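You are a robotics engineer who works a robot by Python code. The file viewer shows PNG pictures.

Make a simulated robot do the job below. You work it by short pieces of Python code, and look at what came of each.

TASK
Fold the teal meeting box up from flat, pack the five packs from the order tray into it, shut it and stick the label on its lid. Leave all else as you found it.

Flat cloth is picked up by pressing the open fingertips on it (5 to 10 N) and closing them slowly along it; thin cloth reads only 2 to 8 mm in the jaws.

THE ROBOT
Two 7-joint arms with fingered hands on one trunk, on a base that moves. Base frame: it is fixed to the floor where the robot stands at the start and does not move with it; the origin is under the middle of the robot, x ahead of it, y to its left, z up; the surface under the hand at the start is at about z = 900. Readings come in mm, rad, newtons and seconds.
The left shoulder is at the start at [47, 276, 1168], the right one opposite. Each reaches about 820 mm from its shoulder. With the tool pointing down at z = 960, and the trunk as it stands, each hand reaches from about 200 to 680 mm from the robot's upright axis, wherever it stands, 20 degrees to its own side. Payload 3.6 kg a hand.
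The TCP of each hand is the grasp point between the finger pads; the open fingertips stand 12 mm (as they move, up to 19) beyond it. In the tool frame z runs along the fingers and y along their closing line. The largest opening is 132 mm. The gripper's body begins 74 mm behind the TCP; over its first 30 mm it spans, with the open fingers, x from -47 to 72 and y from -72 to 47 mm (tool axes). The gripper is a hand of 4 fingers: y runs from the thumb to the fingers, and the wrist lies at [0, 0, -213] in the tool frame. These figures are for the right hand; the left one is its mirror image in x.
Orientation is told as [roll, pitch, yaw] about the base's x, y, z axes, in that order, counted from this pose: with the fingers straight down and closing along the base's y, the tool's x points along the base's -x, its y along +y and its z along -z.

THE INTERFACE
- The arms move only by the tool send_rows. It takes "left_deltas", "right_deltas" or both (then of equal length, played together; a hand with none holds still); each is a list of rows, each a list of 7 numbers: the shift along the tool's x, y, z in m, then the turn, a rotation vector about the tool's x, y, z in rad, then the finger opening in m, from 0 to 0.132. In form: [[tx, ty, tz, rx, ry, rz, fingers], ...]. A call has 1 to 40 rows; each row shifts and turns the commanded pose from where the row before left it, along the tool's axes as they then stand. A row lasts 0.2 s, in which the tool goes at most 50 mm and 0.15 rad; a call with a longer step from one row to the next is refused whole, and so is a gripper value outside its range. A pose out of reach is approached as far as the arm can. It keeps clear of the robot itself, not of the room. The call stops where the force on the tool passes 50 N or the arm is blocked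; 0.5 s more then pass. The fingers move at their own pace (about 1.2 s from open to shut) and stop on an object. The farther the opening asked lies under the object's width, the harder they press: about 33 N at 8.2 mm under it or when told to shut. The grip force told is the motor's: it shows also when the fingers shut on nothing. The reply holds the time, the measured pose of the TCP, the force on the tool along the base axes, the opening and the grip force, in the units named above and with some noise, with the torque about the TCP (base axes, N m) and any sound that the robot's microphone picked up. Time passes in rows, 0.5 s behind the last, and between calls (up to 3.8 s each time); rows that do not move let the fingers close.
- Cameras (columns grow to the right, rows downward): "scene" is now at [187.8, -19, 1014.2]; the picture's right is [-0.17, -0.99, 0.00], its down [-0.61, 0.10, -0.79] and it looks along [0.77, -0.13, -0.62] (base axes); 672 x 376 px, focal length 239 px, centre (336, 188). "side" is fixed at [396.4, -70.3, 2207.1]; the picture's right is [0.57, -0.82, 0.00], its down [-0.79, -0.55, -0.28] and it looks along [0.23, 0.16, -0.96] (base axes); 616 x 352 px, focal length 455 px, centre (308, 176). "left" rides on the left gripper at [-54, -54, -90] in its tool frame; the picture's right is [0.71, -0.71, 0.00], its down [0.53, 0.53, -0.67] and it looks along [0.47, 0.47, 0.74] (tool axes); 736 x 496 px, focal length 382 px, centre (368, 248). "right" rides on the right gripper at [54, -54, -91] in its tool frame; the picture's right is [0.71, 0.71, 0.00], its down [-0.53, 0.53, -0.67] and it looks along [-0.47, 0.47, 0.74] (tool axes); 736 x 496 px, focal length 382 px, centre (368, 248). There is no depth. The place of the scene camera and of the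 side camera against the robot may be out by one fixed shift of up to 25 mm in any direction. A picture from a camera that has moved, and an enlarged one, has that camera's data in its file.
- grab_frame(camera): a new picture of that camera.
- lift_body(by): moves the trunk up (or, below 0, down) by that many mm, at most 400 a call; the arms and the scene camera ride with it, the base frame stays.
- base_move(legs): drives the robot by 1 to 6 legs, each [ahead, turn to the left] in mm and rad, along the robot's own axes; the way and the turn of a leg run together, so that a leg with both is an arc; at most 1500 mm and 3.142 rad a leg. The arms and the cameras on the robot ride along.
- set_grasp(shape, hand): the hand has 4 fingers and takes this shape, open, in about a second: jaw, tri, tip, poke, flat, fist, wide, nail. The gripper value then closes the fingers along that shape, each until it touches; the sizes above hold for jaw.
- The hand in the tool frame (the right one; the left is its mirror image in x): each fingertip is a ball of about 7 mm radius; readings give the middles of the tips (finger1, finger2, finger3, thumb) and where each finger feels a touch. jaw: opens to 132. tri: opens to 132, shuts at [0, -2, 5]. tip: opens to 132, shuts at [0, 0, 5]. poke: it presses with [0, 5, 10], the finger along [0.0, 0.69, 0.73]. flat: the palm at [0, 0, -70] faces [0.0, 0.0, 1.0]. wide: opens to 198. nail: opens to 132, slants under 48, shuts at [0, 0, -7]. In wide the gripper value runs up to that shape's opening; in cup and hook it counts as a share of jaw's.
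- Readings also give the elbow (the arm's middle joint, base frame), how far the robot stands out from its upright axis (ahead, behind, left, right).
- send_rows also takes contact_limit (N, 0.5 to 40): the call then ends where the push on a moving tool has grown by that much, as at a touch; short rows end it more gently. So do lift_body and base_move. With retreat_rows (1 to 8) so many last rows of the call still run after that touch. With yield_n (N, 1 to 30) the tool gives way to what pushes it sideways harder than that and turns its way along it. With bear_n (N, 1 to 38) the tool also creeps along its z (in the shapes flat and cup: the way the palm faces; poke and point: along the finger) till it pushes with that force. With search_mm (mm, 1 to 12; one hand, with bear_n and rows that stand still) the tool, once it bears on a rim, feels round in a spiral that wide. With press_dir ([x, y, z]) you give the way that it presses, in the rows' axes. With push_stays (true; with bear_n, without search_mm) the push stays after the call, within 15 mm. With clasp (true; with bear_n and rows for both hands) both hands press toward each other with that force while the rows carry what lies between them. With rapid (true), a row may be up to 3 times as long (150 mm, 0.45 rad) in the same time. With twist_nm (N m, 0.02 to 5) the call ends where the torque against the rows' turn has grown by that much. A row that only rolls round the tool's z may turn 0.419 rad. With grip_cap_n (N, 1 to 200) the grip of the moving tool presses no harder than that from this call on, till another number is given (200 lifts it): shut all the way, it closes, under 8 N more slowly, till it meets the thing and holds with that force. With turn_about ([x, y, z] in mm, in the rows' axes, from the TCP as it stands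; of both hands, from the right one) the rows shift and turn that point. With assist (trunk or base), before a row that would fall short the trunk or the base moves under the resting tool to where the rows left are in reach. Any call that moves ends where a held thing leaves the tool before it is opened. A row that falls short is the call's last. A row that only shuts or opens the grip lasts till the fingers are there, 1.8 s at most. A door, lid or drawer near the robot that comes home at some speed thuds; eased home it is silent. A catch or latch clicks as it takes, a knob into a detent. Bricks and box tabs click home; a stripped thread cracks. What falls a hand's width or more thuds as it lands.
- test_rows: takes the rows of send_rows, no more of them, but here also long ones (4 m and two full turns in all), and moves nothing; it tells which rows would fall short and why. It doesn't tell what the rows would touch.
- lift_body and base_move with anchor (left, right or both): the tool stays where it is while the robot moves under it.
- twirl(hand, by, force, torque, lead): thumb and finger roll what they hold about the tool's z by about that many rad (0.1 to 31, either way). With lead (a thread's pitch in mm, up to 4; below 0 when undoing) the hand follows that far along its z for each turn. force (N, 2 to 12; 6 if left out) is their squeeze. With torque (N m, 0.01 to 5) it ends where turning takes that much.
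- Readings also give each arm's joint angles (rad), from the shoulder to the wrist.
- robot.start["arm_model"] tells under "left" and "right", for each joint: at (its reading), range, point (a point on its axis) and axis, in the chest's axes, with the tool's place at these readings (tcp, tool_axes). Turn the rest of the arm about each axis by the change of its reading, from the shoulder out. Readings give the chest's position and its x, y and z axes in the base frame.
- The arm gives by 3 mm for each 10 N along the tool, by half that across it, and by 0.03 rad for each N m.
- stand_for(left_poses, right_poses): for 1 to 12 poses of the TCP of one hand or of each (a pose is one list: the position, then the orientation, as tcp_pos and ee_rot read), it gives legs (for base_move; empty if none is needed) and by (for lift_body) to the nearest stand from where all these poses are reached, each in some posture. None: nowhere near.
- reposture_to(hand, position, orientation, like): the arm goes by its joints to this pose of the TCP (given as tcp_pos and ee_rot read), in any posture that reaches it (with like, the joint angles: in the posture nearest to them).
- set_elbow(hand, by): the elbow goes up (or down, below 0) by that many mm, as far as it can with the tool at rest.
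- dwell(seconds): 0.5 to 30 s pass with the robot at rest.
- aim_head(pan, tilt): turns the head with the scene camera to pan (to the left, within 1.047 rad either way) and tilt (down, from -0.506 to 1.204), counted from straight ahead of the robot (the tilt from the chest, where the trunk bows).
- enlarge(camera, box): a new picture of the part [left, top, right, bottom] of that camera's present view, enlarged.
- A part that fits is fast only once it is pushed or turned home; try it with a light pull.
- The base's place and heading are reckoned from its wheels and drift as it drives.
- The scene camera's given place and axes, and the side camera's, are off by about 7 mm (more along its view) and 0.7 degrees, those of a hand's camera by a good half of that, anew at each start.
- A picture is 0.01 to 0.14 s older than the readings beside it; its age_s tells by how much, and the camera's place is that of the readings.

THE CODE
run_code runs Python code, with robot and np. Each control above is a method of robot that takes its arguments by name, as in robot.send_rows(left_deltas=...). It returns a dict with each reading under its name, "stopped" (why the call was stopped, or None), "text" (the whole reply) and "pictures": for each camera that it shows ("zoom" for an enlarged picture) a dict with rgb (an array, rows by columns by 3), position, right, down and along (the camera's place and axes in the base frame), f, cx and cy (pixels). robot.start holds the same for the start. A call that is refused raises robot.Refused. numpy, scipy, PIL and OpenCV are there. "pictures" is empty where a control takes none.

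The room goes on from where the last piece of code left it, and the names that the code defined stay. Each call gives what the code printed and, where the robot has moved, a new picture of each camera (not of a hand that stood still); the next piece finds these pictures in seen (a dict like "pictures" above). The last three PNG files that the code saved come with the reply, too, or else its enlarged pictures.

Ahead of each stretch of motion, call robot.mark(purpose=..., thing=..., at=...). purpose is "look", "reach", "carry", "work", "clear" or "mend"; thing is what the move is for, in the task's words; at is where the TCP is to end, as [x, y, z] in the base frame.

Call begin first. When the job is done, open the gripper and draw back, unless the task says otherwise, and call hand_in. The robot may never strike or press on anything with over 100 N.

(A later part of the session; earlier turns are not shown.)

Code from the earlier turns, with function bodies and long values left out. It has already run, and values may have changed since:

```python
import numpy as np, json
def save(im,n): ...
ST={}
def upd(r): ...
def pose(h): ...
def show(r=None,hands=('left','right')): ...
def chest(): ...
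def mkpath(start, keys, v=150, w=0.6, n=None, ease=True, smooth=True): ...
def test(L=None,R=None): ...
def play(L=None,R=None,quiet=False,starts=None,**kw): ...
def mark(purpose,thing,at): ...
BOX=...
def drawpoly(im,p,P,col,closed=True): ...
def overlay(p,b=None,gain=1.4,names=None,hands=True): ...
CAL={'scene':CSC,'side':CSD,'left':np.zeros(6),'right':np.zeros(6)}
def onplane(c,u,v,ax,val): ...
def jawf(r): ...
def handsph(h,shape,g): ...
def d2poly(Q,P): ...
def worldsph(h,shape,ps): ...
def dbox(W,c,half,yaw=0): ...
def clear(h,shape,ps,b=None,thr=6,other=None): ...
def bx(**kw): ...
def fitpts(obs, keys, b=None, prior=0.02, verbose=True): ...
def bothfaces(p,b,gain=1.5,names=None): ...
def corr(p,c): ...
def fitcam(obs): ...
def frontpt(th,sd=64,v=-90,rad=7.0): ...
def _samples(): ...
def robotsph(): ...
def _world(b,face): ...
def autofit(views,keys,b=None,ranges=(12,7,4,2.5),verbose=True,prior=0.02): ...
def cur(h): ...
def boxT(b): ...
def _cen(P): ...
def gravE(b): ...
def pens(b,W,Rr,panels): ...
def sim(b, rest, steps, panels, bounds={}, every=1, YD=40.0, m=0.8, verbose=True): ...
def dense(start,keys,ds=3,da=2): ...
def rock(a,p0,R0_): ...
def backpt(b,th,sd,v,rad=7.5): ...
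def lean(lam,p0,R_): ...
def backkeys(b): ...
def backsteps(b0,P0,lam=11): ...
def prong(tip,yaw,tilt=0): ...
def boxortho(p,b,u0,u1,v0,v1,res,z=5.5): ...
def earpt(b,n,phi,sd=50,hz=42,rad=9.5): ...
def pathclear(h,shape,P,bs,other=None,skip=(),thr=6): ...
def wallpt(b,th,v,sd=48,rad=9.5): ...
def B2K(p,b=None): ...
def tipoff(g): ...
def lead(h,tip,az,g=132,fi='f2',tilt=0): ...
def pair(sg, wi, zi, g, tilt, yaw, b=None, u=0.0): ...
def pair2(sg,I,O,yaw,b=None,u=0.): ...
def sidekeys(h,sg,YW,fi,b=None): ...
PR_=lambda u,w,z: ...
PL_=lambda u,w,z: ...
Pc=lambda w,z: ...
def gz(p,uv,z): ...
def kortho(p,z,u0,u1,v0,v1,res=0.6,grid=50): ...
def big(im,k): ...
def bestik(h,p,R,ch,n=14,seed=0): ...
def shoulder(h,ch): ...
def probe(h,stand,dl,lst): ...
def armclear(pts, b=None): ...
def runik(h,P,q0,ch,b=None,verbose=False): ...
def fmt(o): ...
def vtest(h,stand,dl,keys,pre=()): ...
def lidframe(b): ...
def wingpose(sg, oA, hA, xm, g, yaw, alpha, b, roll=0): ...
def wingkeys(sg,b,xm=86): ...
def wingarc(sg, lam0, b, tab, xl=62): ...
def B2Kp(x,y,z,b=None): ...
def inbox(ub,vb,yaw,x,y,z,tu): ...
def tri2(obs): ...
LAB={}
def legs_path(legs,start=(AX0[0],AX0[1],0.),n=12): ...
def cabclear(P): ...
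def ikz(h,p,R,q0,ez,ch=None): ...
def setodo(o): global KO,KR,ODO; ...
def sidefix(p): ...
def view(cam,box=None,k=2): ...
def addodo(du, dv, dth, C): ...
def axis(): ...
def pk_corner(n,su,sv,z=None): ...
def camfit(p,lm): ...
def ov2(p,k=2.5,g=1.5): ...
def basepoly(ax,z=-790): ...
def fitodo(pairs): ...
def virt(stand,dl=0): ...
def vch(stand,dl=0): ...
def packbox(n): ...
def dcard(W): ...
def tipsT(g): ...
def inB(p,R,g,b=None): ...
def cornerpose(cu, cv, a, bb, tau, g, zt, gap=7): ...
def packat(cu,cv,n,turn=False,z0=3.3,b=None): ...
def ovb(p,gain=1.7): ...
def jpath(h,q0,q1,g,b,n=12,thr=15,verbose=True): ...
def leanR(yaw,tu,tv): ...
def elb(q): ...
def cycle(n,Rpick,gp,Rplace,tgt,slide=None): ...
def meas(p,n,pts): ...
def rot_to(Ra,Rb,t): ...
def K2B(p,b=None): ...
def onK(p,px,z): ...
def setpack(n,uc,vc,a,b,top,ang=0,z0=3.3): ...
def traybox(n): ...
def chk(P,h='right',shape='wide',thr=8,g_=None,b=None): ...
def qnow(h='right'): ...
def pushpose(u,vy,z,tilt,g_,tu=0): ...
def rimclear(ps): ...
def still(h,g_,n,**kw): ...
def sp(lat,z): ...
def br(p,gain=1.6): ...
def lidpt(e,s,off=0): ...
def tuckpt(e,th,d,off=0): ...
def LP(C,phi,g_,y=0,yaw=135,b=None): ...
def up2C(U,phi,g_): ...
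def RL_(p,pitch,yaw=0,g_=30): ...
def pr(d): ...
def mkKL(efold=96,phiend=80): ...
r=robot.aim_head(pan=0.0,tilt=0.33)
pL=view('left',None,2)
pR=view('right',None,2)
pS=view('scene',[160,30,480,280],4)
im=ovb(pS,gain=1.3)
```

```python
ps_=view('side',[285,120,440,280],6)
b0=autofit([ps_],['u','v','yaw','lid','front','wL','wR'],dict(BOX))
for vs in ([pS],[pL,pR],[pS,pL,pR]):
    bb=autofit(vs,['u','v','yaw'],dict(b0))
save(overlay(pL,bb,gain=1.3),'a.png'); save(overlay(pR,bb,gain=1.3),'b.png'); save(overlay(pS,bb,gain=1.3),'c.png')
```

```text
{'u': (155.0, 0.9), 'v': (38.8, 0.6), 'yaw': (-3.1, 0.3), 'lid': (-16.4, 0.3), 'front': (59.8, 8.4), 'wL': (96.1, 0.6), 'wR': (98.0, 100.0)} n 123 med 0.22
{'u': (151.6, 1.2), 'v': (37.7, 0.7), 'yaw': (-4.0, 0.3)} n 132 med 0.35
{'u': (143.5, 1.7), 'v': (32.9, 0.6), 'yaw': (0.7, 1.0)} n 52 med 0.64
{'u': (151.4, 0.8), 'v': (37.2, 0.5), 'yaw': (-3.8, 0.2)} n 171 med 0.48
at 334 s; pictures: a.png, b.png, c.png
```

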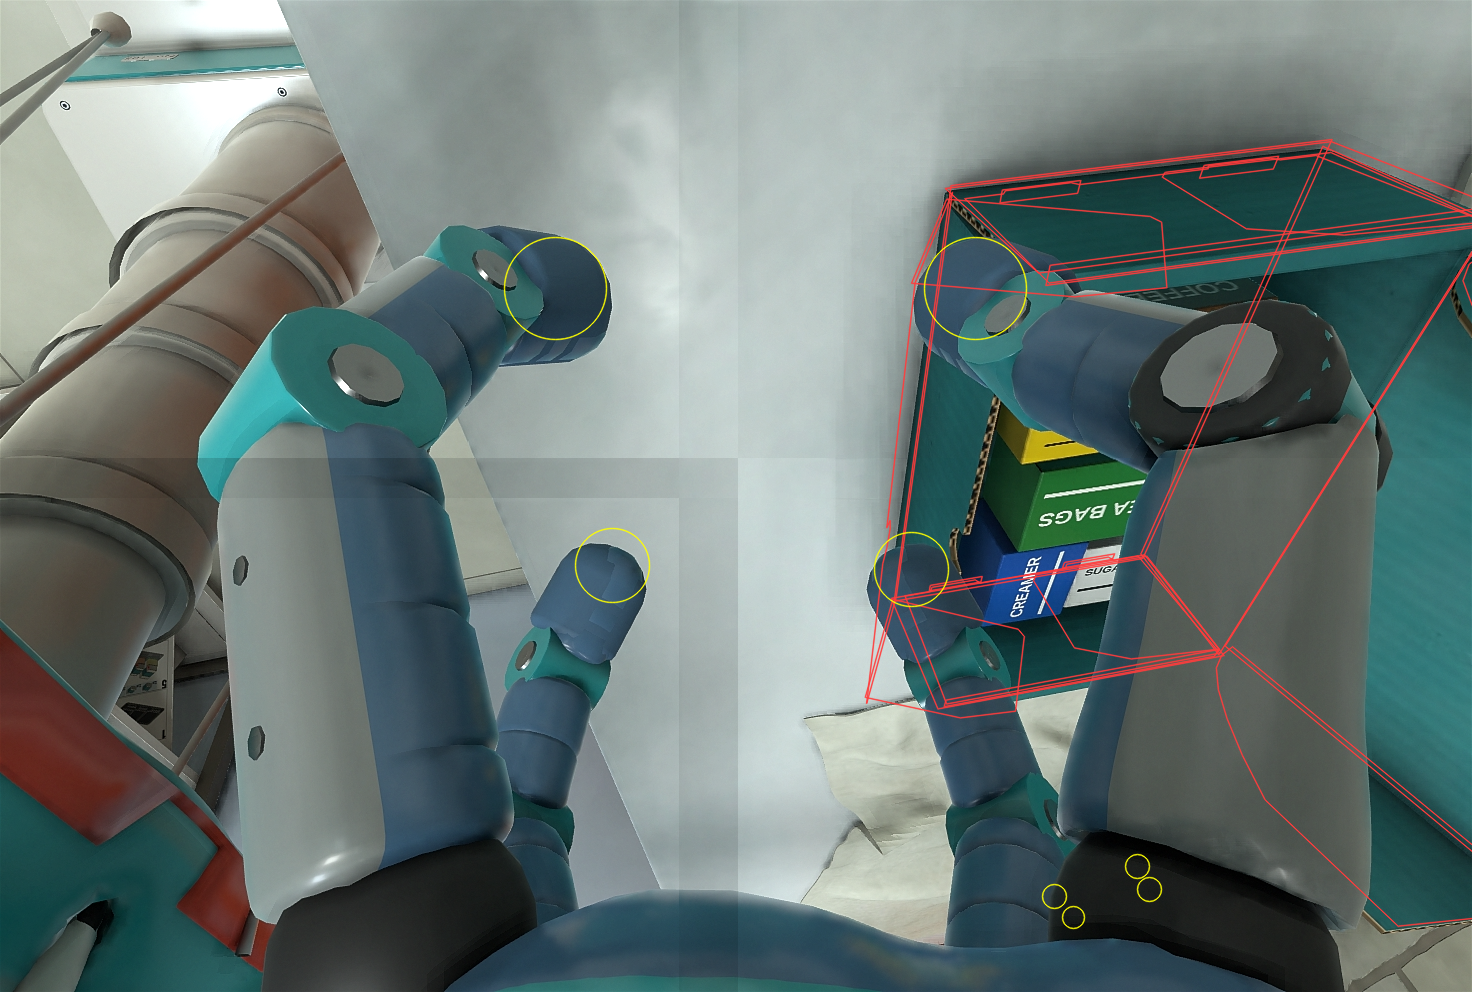

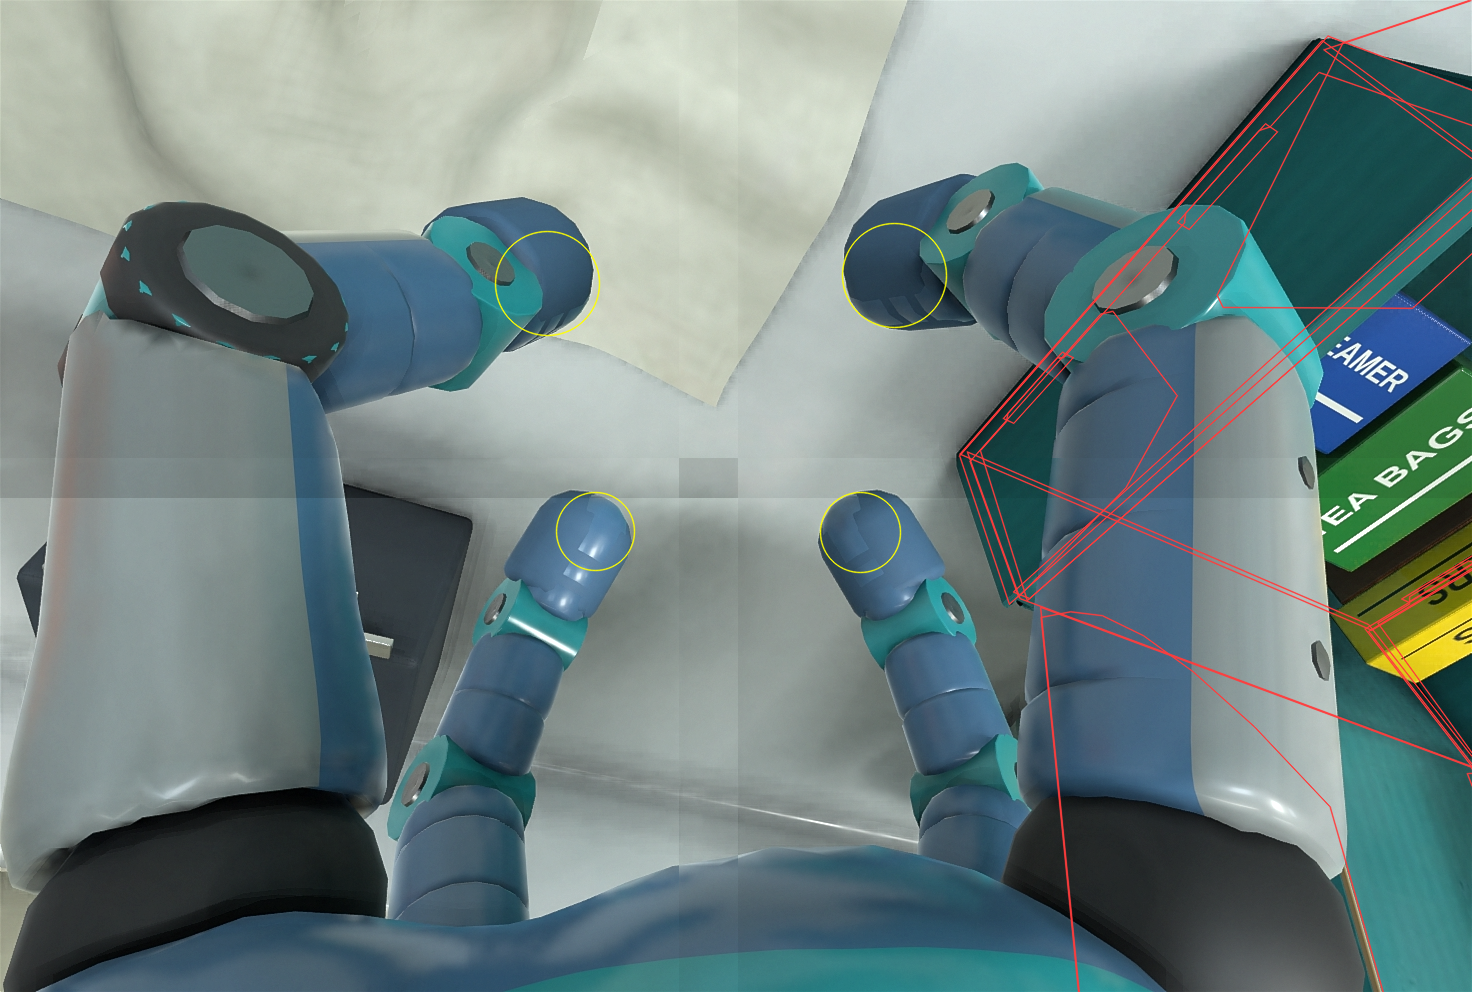

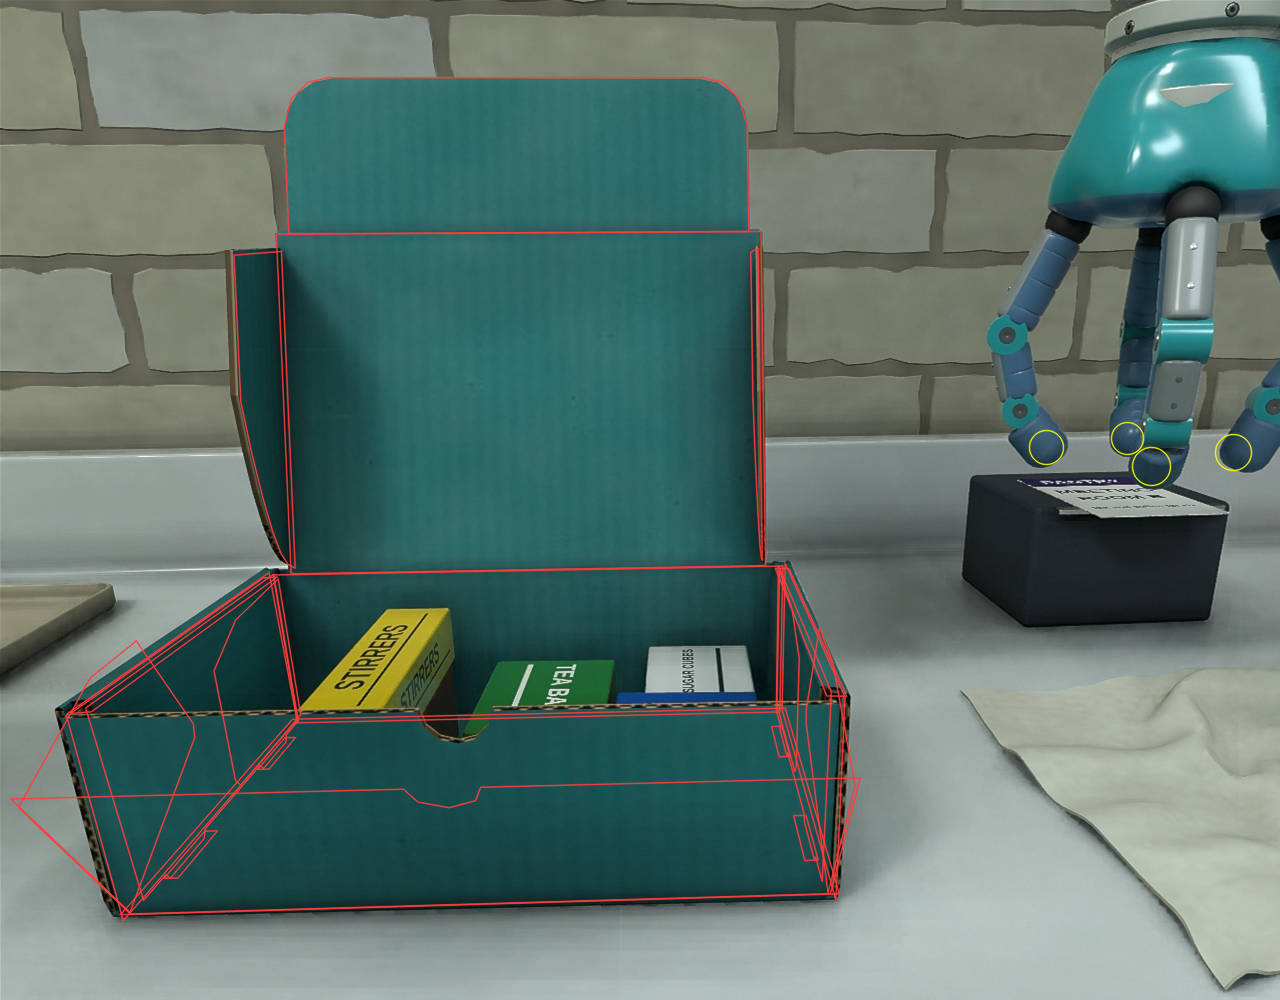

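```python
BOX.update(u=155.0,v=38.8,yaw=-3.1,lid=-16.4,front=84.5,wL=96,wR=96)
a0=pose('right')[0].copy()
addodo(3.6,1.8,0.8,np.array([151.4,37.0]))
print(pose('right')[0]-a0,axis())
pL=view('left',None,2); pR=view('right',None,2); pS=view('scene',[160,30,480,280],4)
bb=autofit([pS],['u','v','yaw'],dict(BOX)); bb=autofit([pS,pL,pR],['u','v','yaw'],dict(BOX))
save(ovb(pL,1.3),'a.png'); im=ovb(pS,gain=1.3); drawpoly(im,pS,[LAB[k_] for k_ in ['NL','NR','FR','FL']],(255,0,0)); save(im,'c.png')
```

```text
[7.01 1.8  0.  ] [-369.09   -0.25   -4.67]
{'u': (157.7, 0.9), 'v': (40.3, 0.5), 'yaw': (-3.2, 0.3)} n 178 med 0.27
{'u': (156.0, 0.4), 'v': (40.0, 0.3), 'yaw': (-3.3, 0.2)} n 244 med 0.46
at 334 s; pictures: a.png, c.png
```

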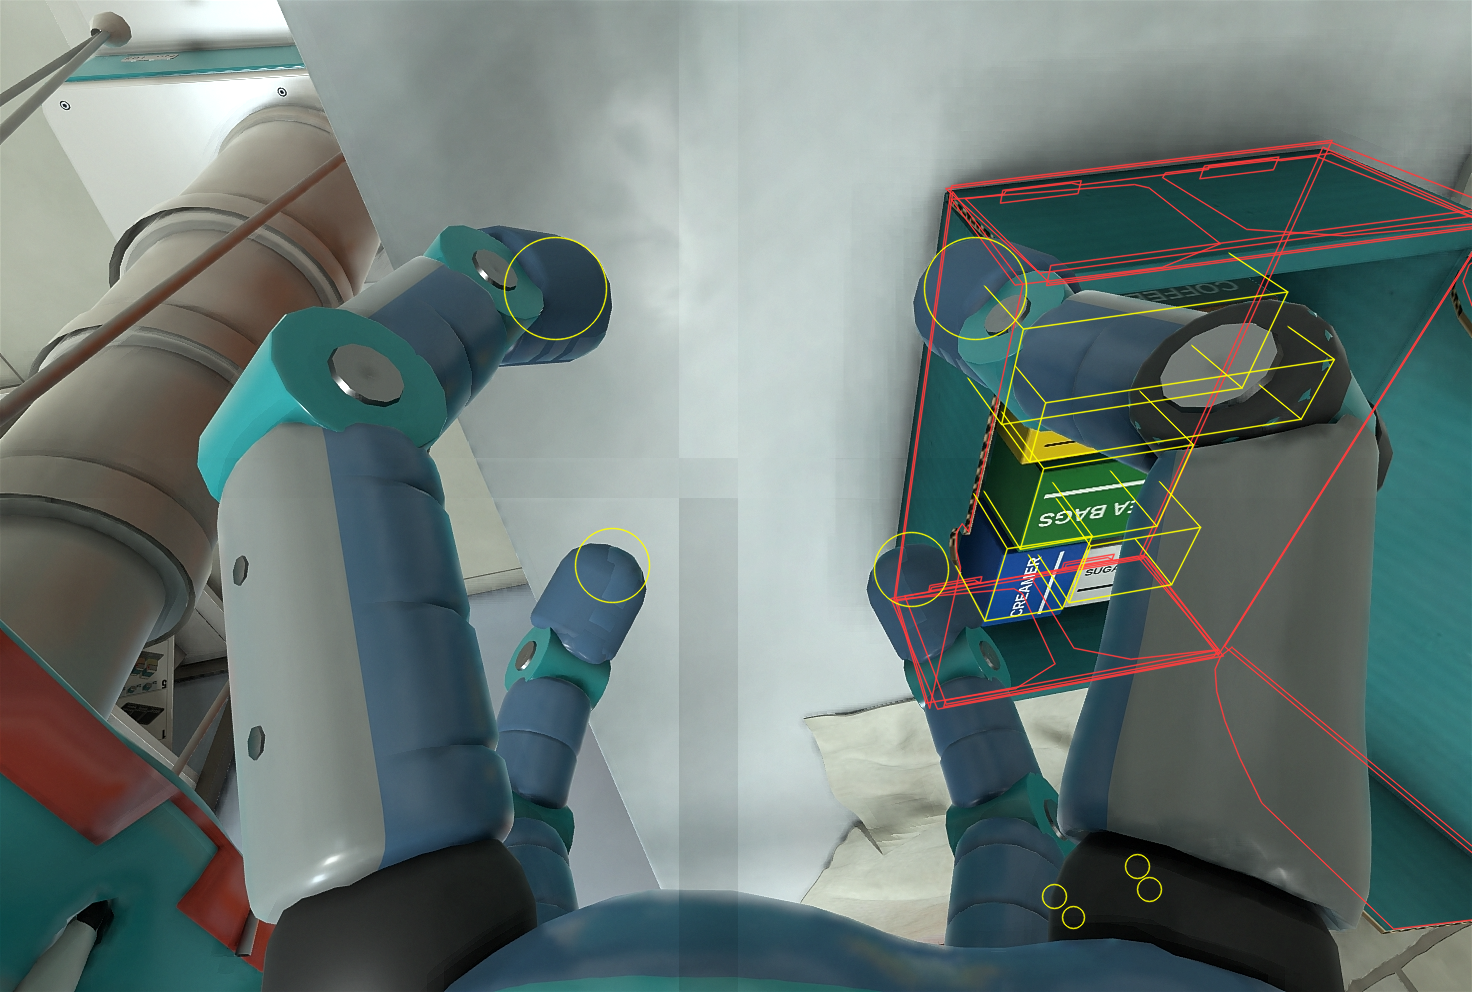

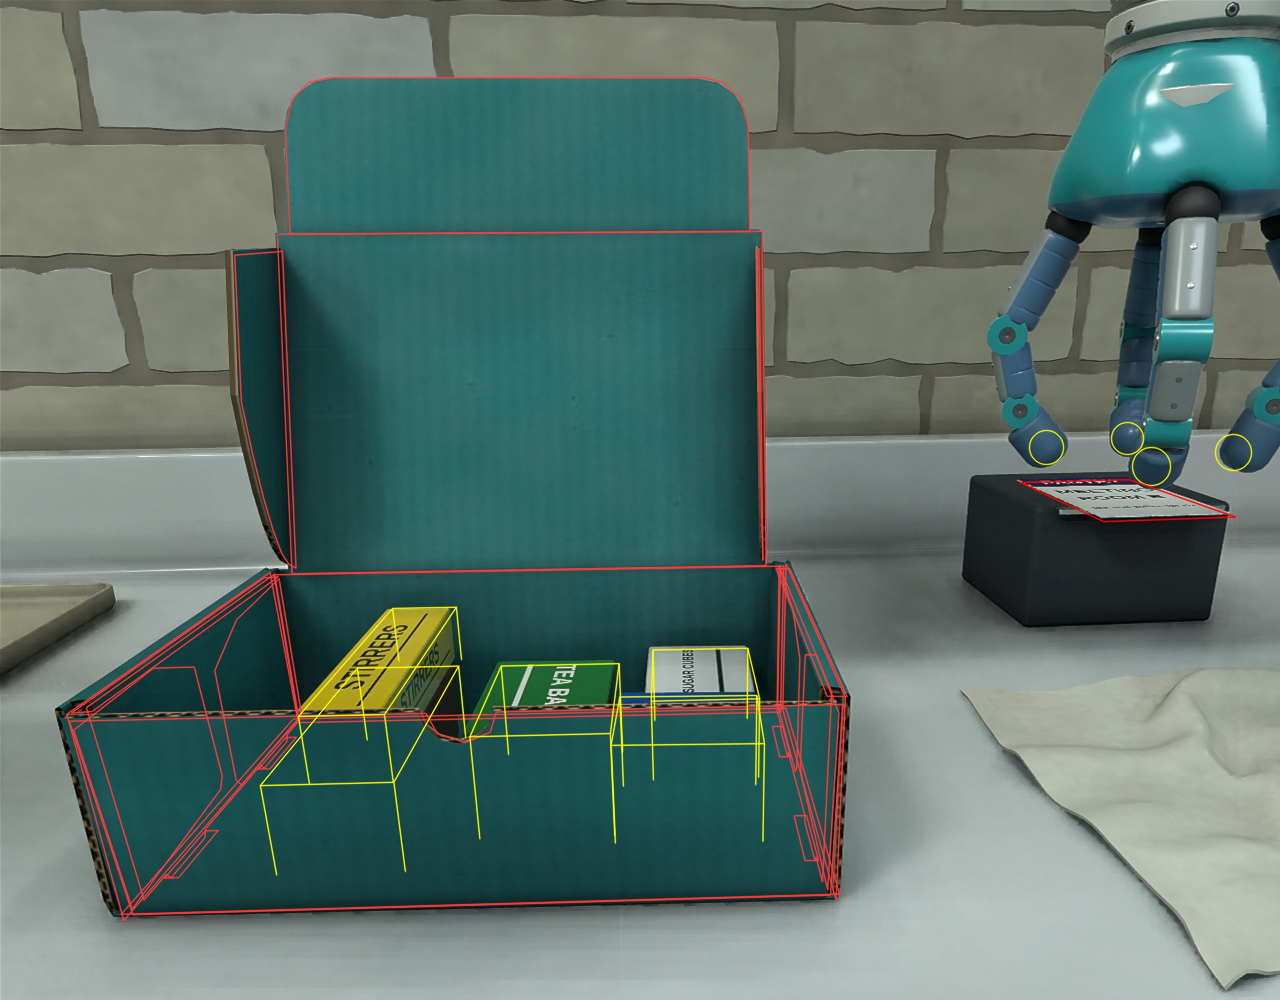

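```python
addodo(-0.8,-0.8,0,np.array([155.,39.]))
e0=106.4
A=[LP(np.array([-20,268]),20,70,y=70),LP(np.array([70,304]),27,70,y=10),LP(up2C(tuckpt(e0,0,89,13),30,70),30,70)+(110,),LP(up2C(tuckpt(e0,0,56,12.5),30,70),30,70)+(70,)]
P=mkpath(cur('left'),A,v=190,w=0.6); print(len(P)); chk(P,'left',thr=12)
KL=mkKL()
print(pr(runik('left',P+dense(P[-1],KL[2:],ds=20,da=8),qnow('left'),chest(),BOX)[1]))
t_=test(P,None)
t_=test(A[:2]+[x_[:3] for x_ in A[2:]]+KL[2:],None)
```

```text
15
12 [282.  32. 281.] [('f3T', 'tuck', 11.5), ('thT', 'tuck', 11.5)]
13 [278.  32. 267.] [('f3d', 'tuck', 3.2), ('thd', 'tuck', 3.2)]
14 [273.  32. 259.] [('f3d', 'tuck', -3.8), ('thd', 'tuck', -3.8)]
{'err': 0.0, 'ea': 0.0, 'marg': 0.0, 'j': 5.0, 'at': [191.0, 37.0, 210.0], 'card': 52.0, 'lid': 151.0, 'ez': 329.0}
TEST every row is in reach
left fingertips at the last pose, as now bent (base frame): [[740.0, -1.0, 1142.0], [725.0, -55.0, 1142.0], [771.0, -69.0, 1170.0], [787.0, -15.0, 1170.0]]
TEST every row is in reach
left fingertips at the last pose, as now bent (base frame): [[552.0, 54.0, 943.0], [536.0, 0.0, 943.0], [576.0, -12.0, 981.0], [592.0, 42.0, 981.0]]
at 334 s; pictures: scene, side
```

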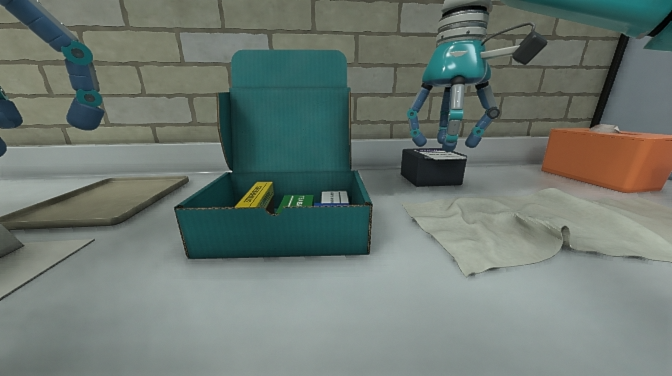

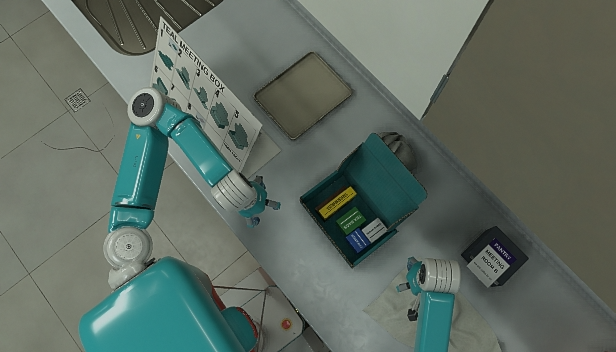

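```python
A[2]=LP(up2C(tuckpt(e0,0,89,15),30,70),30,70)+(110,); A[3]=LP(up2C(tuckpt(e0,0,57,17),30,70),30,70)+(70,)
P=mkpath(cur('left'),A,v=190,w=0.6); chk(P,'left',thr=6)
mark('reach','tuck flap of the lid',P[-1][0])
r=play(P,None)
pL=view('left',None,2); save(ovb(pL,1.3),'a.png')
```

```text
14 [277.  32. 259.] [('f3d', 'tuck', 0.4), ('thd', 'tuck', 0.4)]
t 337.5 stopped: None
  > left joints allow a turn about the tool's z of: [4.712, -1.571]
L p [276.7  31.8 259.5] z [ 0.5  -0.02 -0.87] y [-0.65 -0.67 -0.36] F [-0.5 -0.1  0.3] g 69.0 0.1 wide q [ 1.73  0.49 -1.13  1.06 -1.91  1.5   1.73] elb [ -1. 263. 376.]
   tips [[256.0, 61.8, 240.5], [252.4, 4.0, 240.3], [302.9, 1.3, 269.6], [305.1, 59.8, 269.8]]
at 338 s; pictures: scene, left, side, a.png
```

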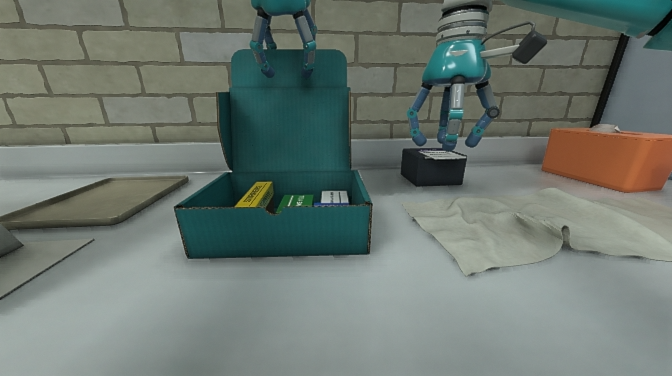

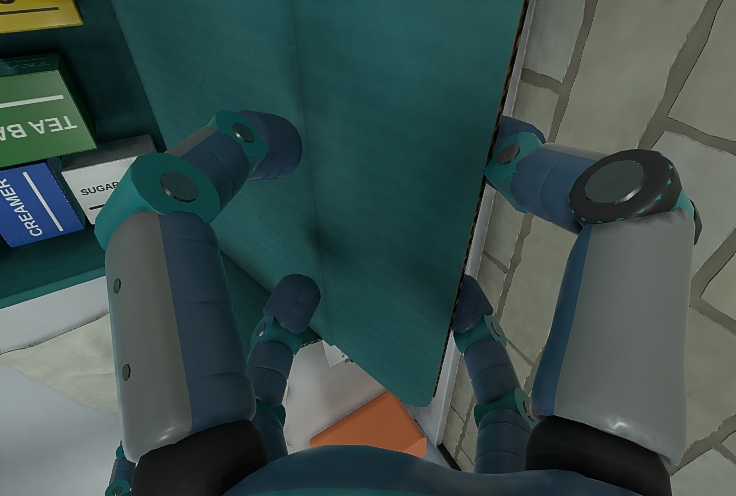

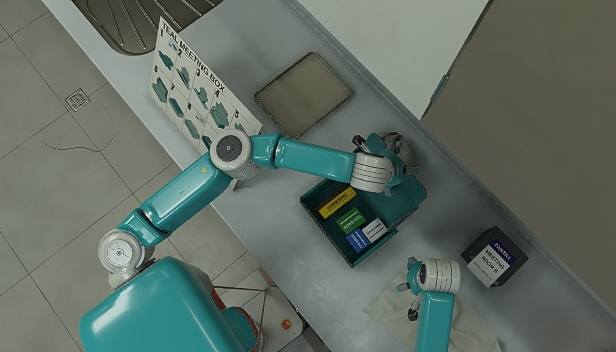

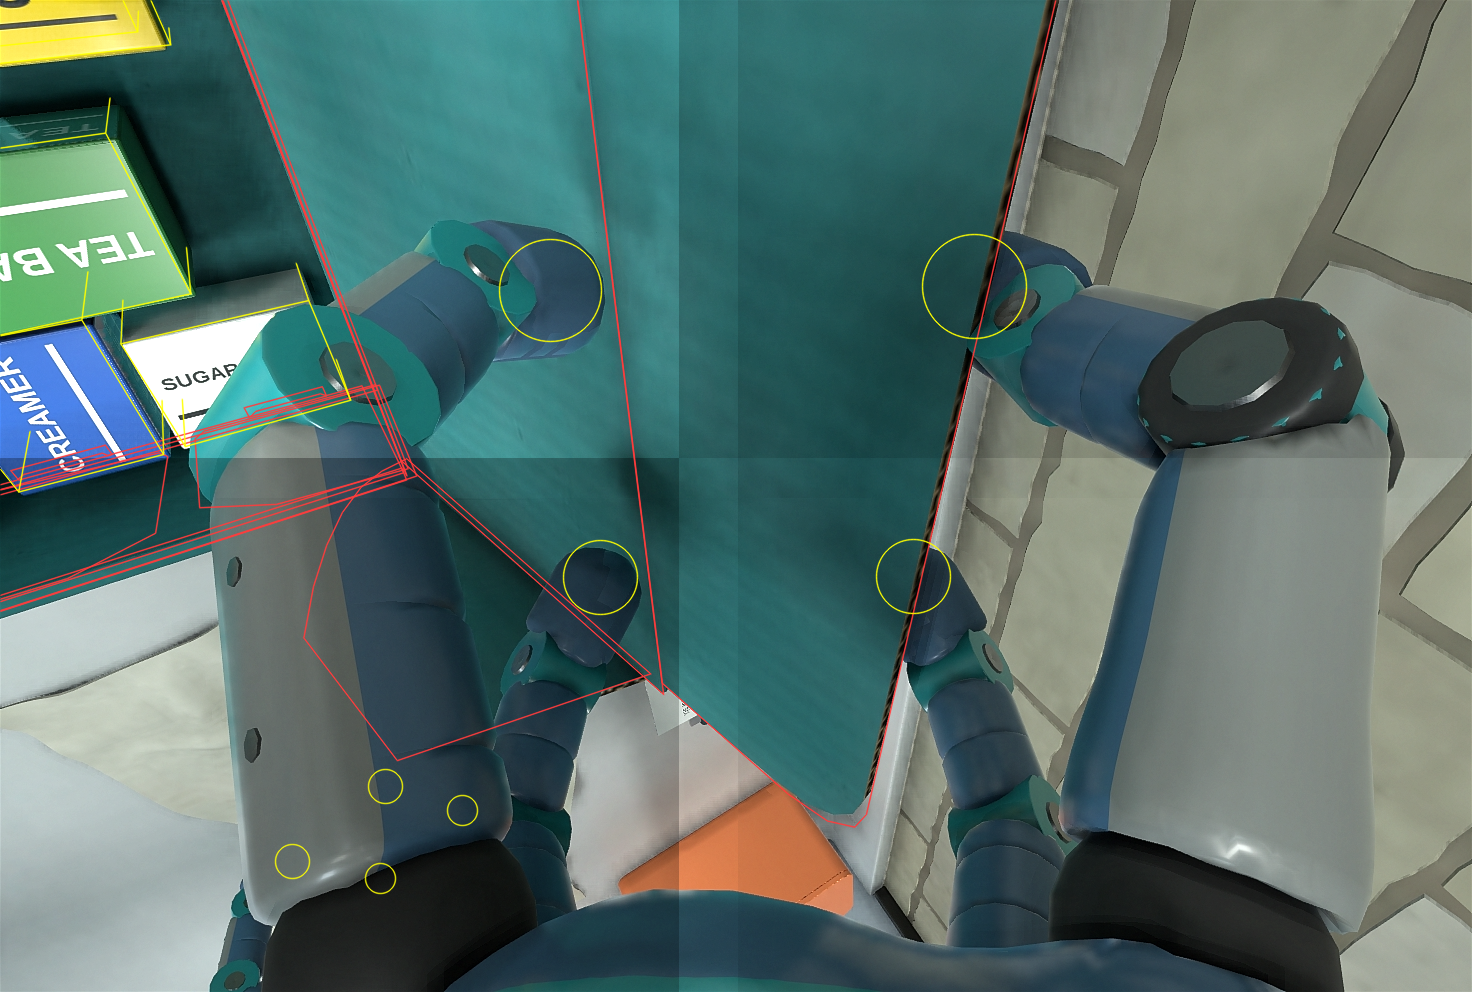

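```python
def boxat(e,th): 
    b=dict(BOX); b['lid']=90-e; b['tuck']=th; return b
keys=[LP(up2C(tuckpt(101,0,56,11.5),25,44),25,44),LP(tuckpt(94,0,53.5),18,17)]
P=mkpath(cur('left'),keys,v=55,w=0.4)
mark('work','tuck flap of the lid',P[-1][0])
r=play(P,None,quiet=True)
r=still('left',0,3,grip_cap_n=5); show(r,hands=('left',)); print(ST['left_fingertips'])
pL=view('left',None,2); save(overlay(pL,boxat(94,0),gain=1.3),'a.png')
ps_=view('side',[285,120,440,280],6); save(overlay(ps_,boxat(94,0),gain=1.7),'b.png')
```

```text
t 340.2 stopped: stopped in row 3 (left hand): the held thing left the tool; the commanded pose is now the measured one
  > left_touch: [-, [3.8, 6.8, 6.5], [6.5, 4.0, 0.2], -]
  > left joints allow a turn about the tool's z of: [4.538, -1.396]
  > stopped in row 3 (left hand): the held thing left the tool; the commanded pose is now the measured one
L p [243.4  33.1 284.1] z [ 0.31 -0.02 -0.95] y [-0.71 -0.67 -0.22] F [ 0.1 -0.6  0.5] g 25.5 7.3 wide q [ 1.79  0.45 -1.08  0.92 -1.75  1.68  1.63] elb [ -6. 245. 397.]
   tips [[237.6, 40.7, 281.1], [237.1, 26.4, 281.3], [250.8, 25.0, 285.2], [254.3, 43.0, 285.2]]
[[-10.0, -0.3, 0.9], [0.3, 9.6, 0.8], [10.9, 0.0, 1.4], [-0.3, -14.6, 2.1]]
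at 340 s; pictures: scene, left, side, a.png, b.png
```

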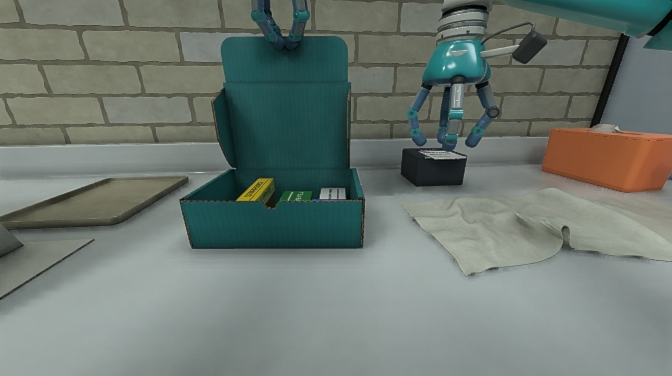

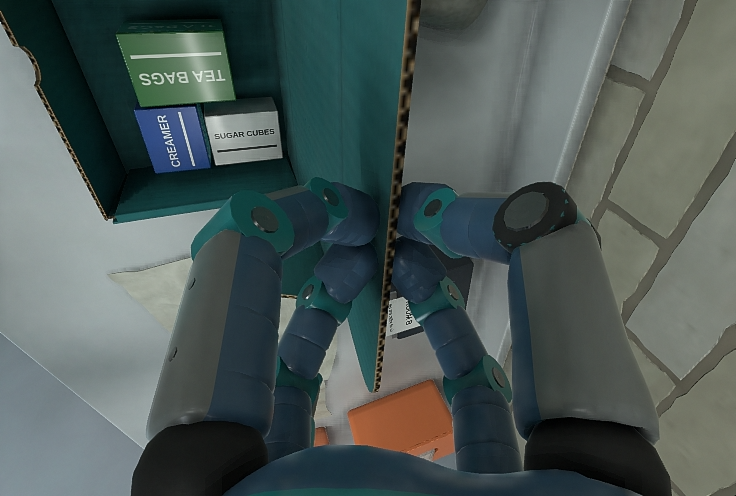

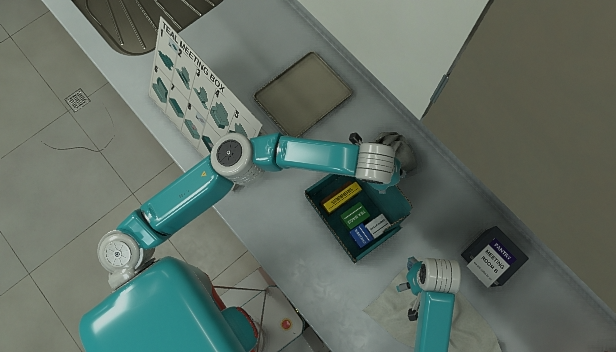

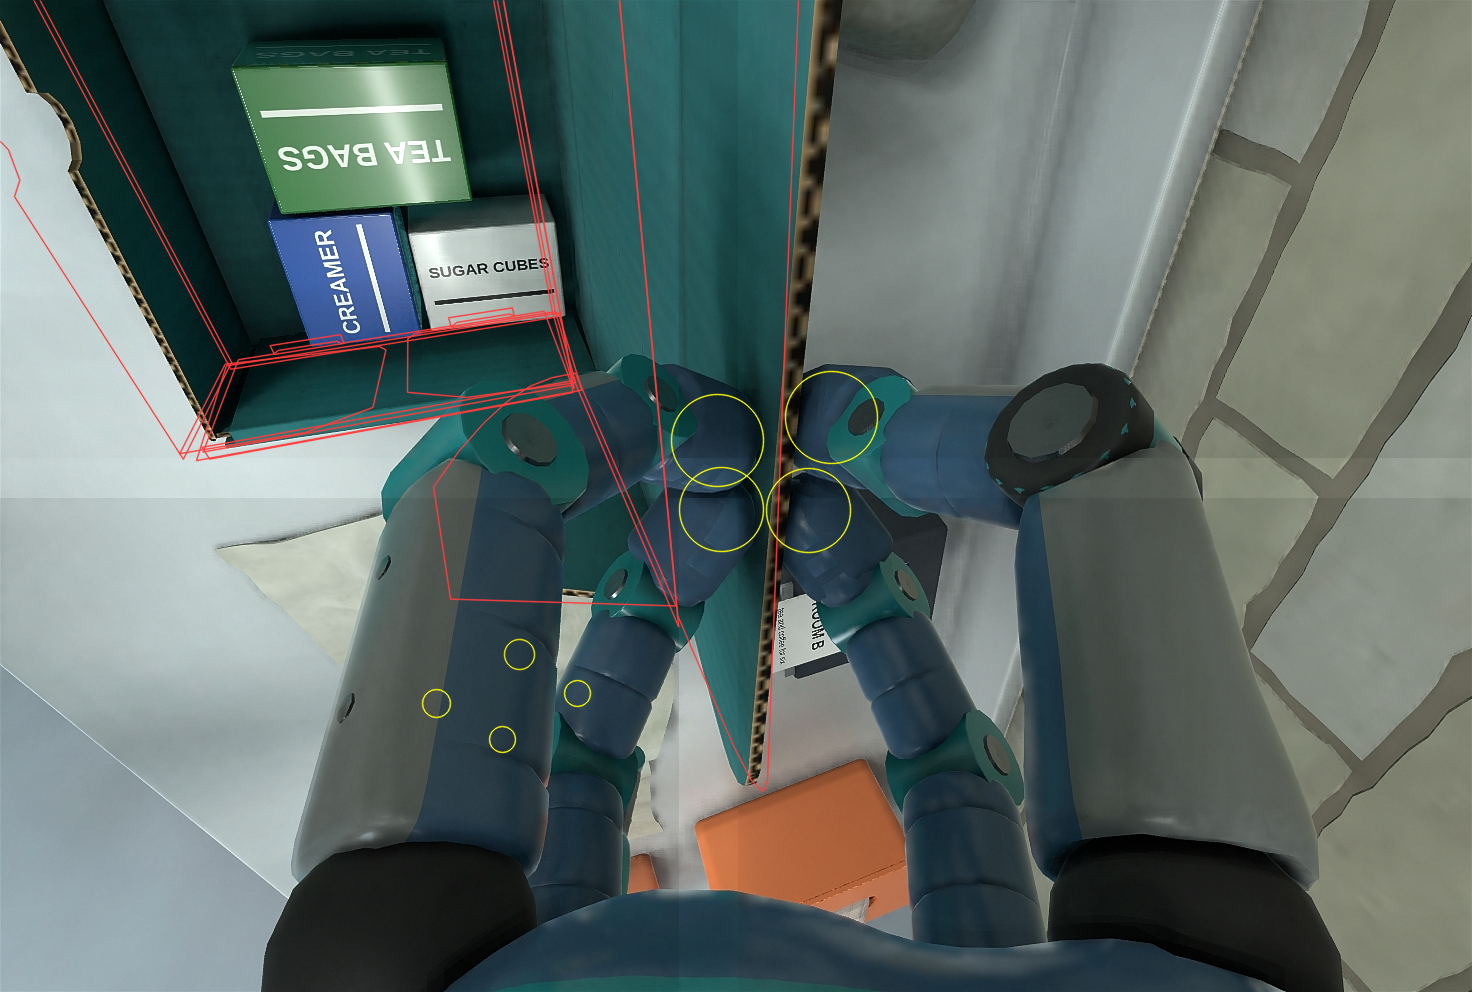

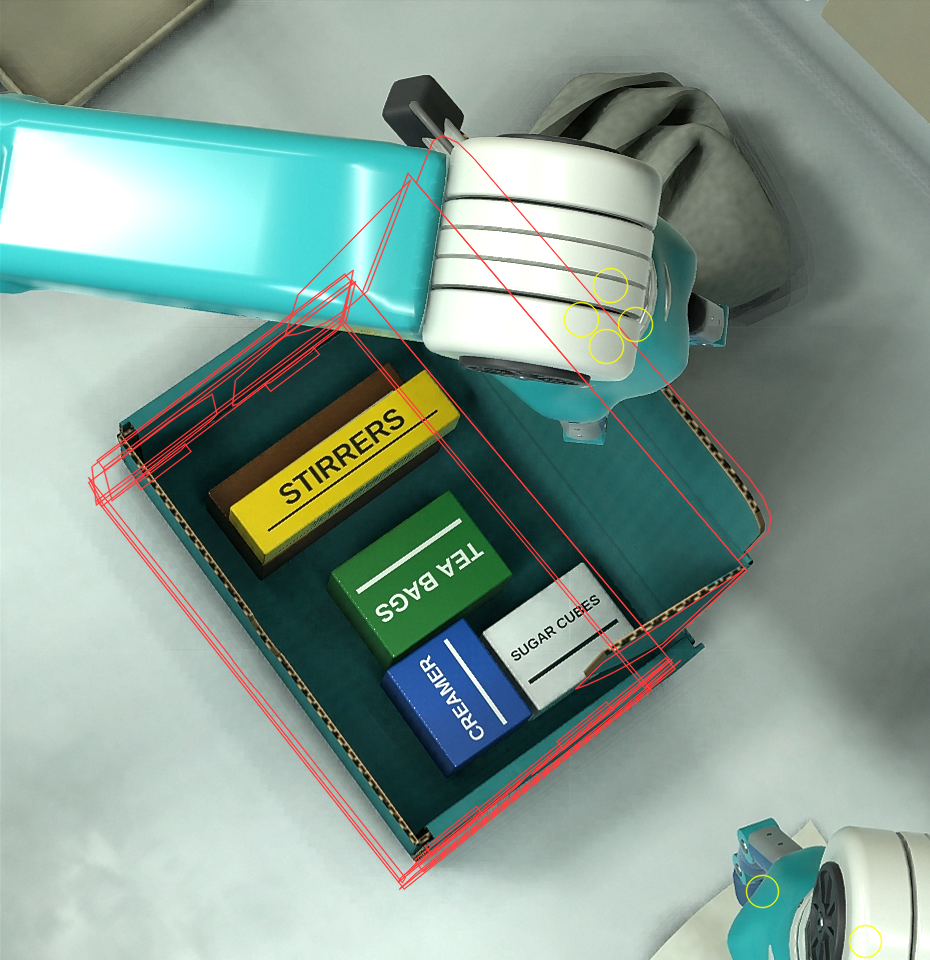

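```python
pS=view('scene',[160,20,480,270],4)
b1=boxat(89,0); b1.update(u=175,v=45,yaw=-6)
bb=autofit([ps_,pS,pL],['u','v','yaw','lid','tuck','pitch','z'],b1)
save(overlay(pL,bb,gain=1.3),'a.png'); save(overlay(ps_,bb,gain=1.7),'b.png'); save(overlay(pS,bb,gain=1.4),'c.png')
print(r['text'])
```

```text
{'u': (175.1, 0.7), 'v': (42.0, 0.5), 'yaw': (-5.3, 0.2), 'lid': (0.8, 0.6), 'tuck': (3.2, 1.8), 'pitch': (-0.0, 0.2), 'z': (4.3, 1.0)} n 296 med 0.27
time_s: 340.2
left_tcp_pos: [726.0, -27.0, 1184.1]
left_ee_rot: [-0.225, 0.225, 2.042]
left_contact_force: [0.0, -0.6, 0.5]
left_mean force: [-0.09, 0.03, -0.89]
left_wrist_torque: [0.0, 0.04, 0.0]
left_grip_width: 25.5
left_grasp_force: 7.3
left_shape: wide
left_fingertips: [[-10.0, -0.3, 0.9], [0.3, 9.6, 0.8], [10.9, 0.0, 1.4], [-0.3, -14.6, 2.1]]
left_touch: [-, [3.8, 6.8, 6.5], [6.5, 4.0, 0.2], -]
left_joint angles: [1.794, 0.45, -1.082, 0.918, -1.749, 1.677, 1.63]
left_elbow: [532.1, 236.3, 1297.1]
right_tcp_pos: [586.1, -239.6, 1040.3]
right_ee_rot: [-0.006, 0.002, -0.612]
right_contact_force: [-1.2, 0.0, -0.1]
right_mean force: [-0.21, -0.39, -0.12]
right_wrist_torque: [-0.01, 0.03, 0.0]
right_grip_width: 53.9
right_grasp_force: 0.0
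right_shape: wide
right_fingertips: [[33.3, -0.7, 5.3], [-0.1, 33.1, 4.4], [-32.8, 0.3, 4.3], [0.0, -33.1, 4.2]]
right_joint angles: [1.276, 0.522, -0.696, 1.288, 1.185, -1.977, -0.426]
right_elbow: [337.9, -348.7, 1154.7]
left joints allow a turn about the tool's z of: [4.538, -1.396]
trunk travel left (down, up): [-470.0, 206.0]
robot x, y, heading: [121.3, 81.1, -0.312]
stands out: [645.0, 260.0, 352.0, 425.0]
chest position: [123.2, 82.4, 1192.9]
chest axes: [[0.9517, -0.3065, -0.0171], [0.3065, 0.9519, 0.0001], [0.0162, -0.0053, 0.9999]]
head pan, tilt: [0.0, 0.332]
stopped in row 3 (left hand): the held thing left the tool; the commanded pose is now the measured one
at 340 s; pictures: a.png, b.png, c.png
```

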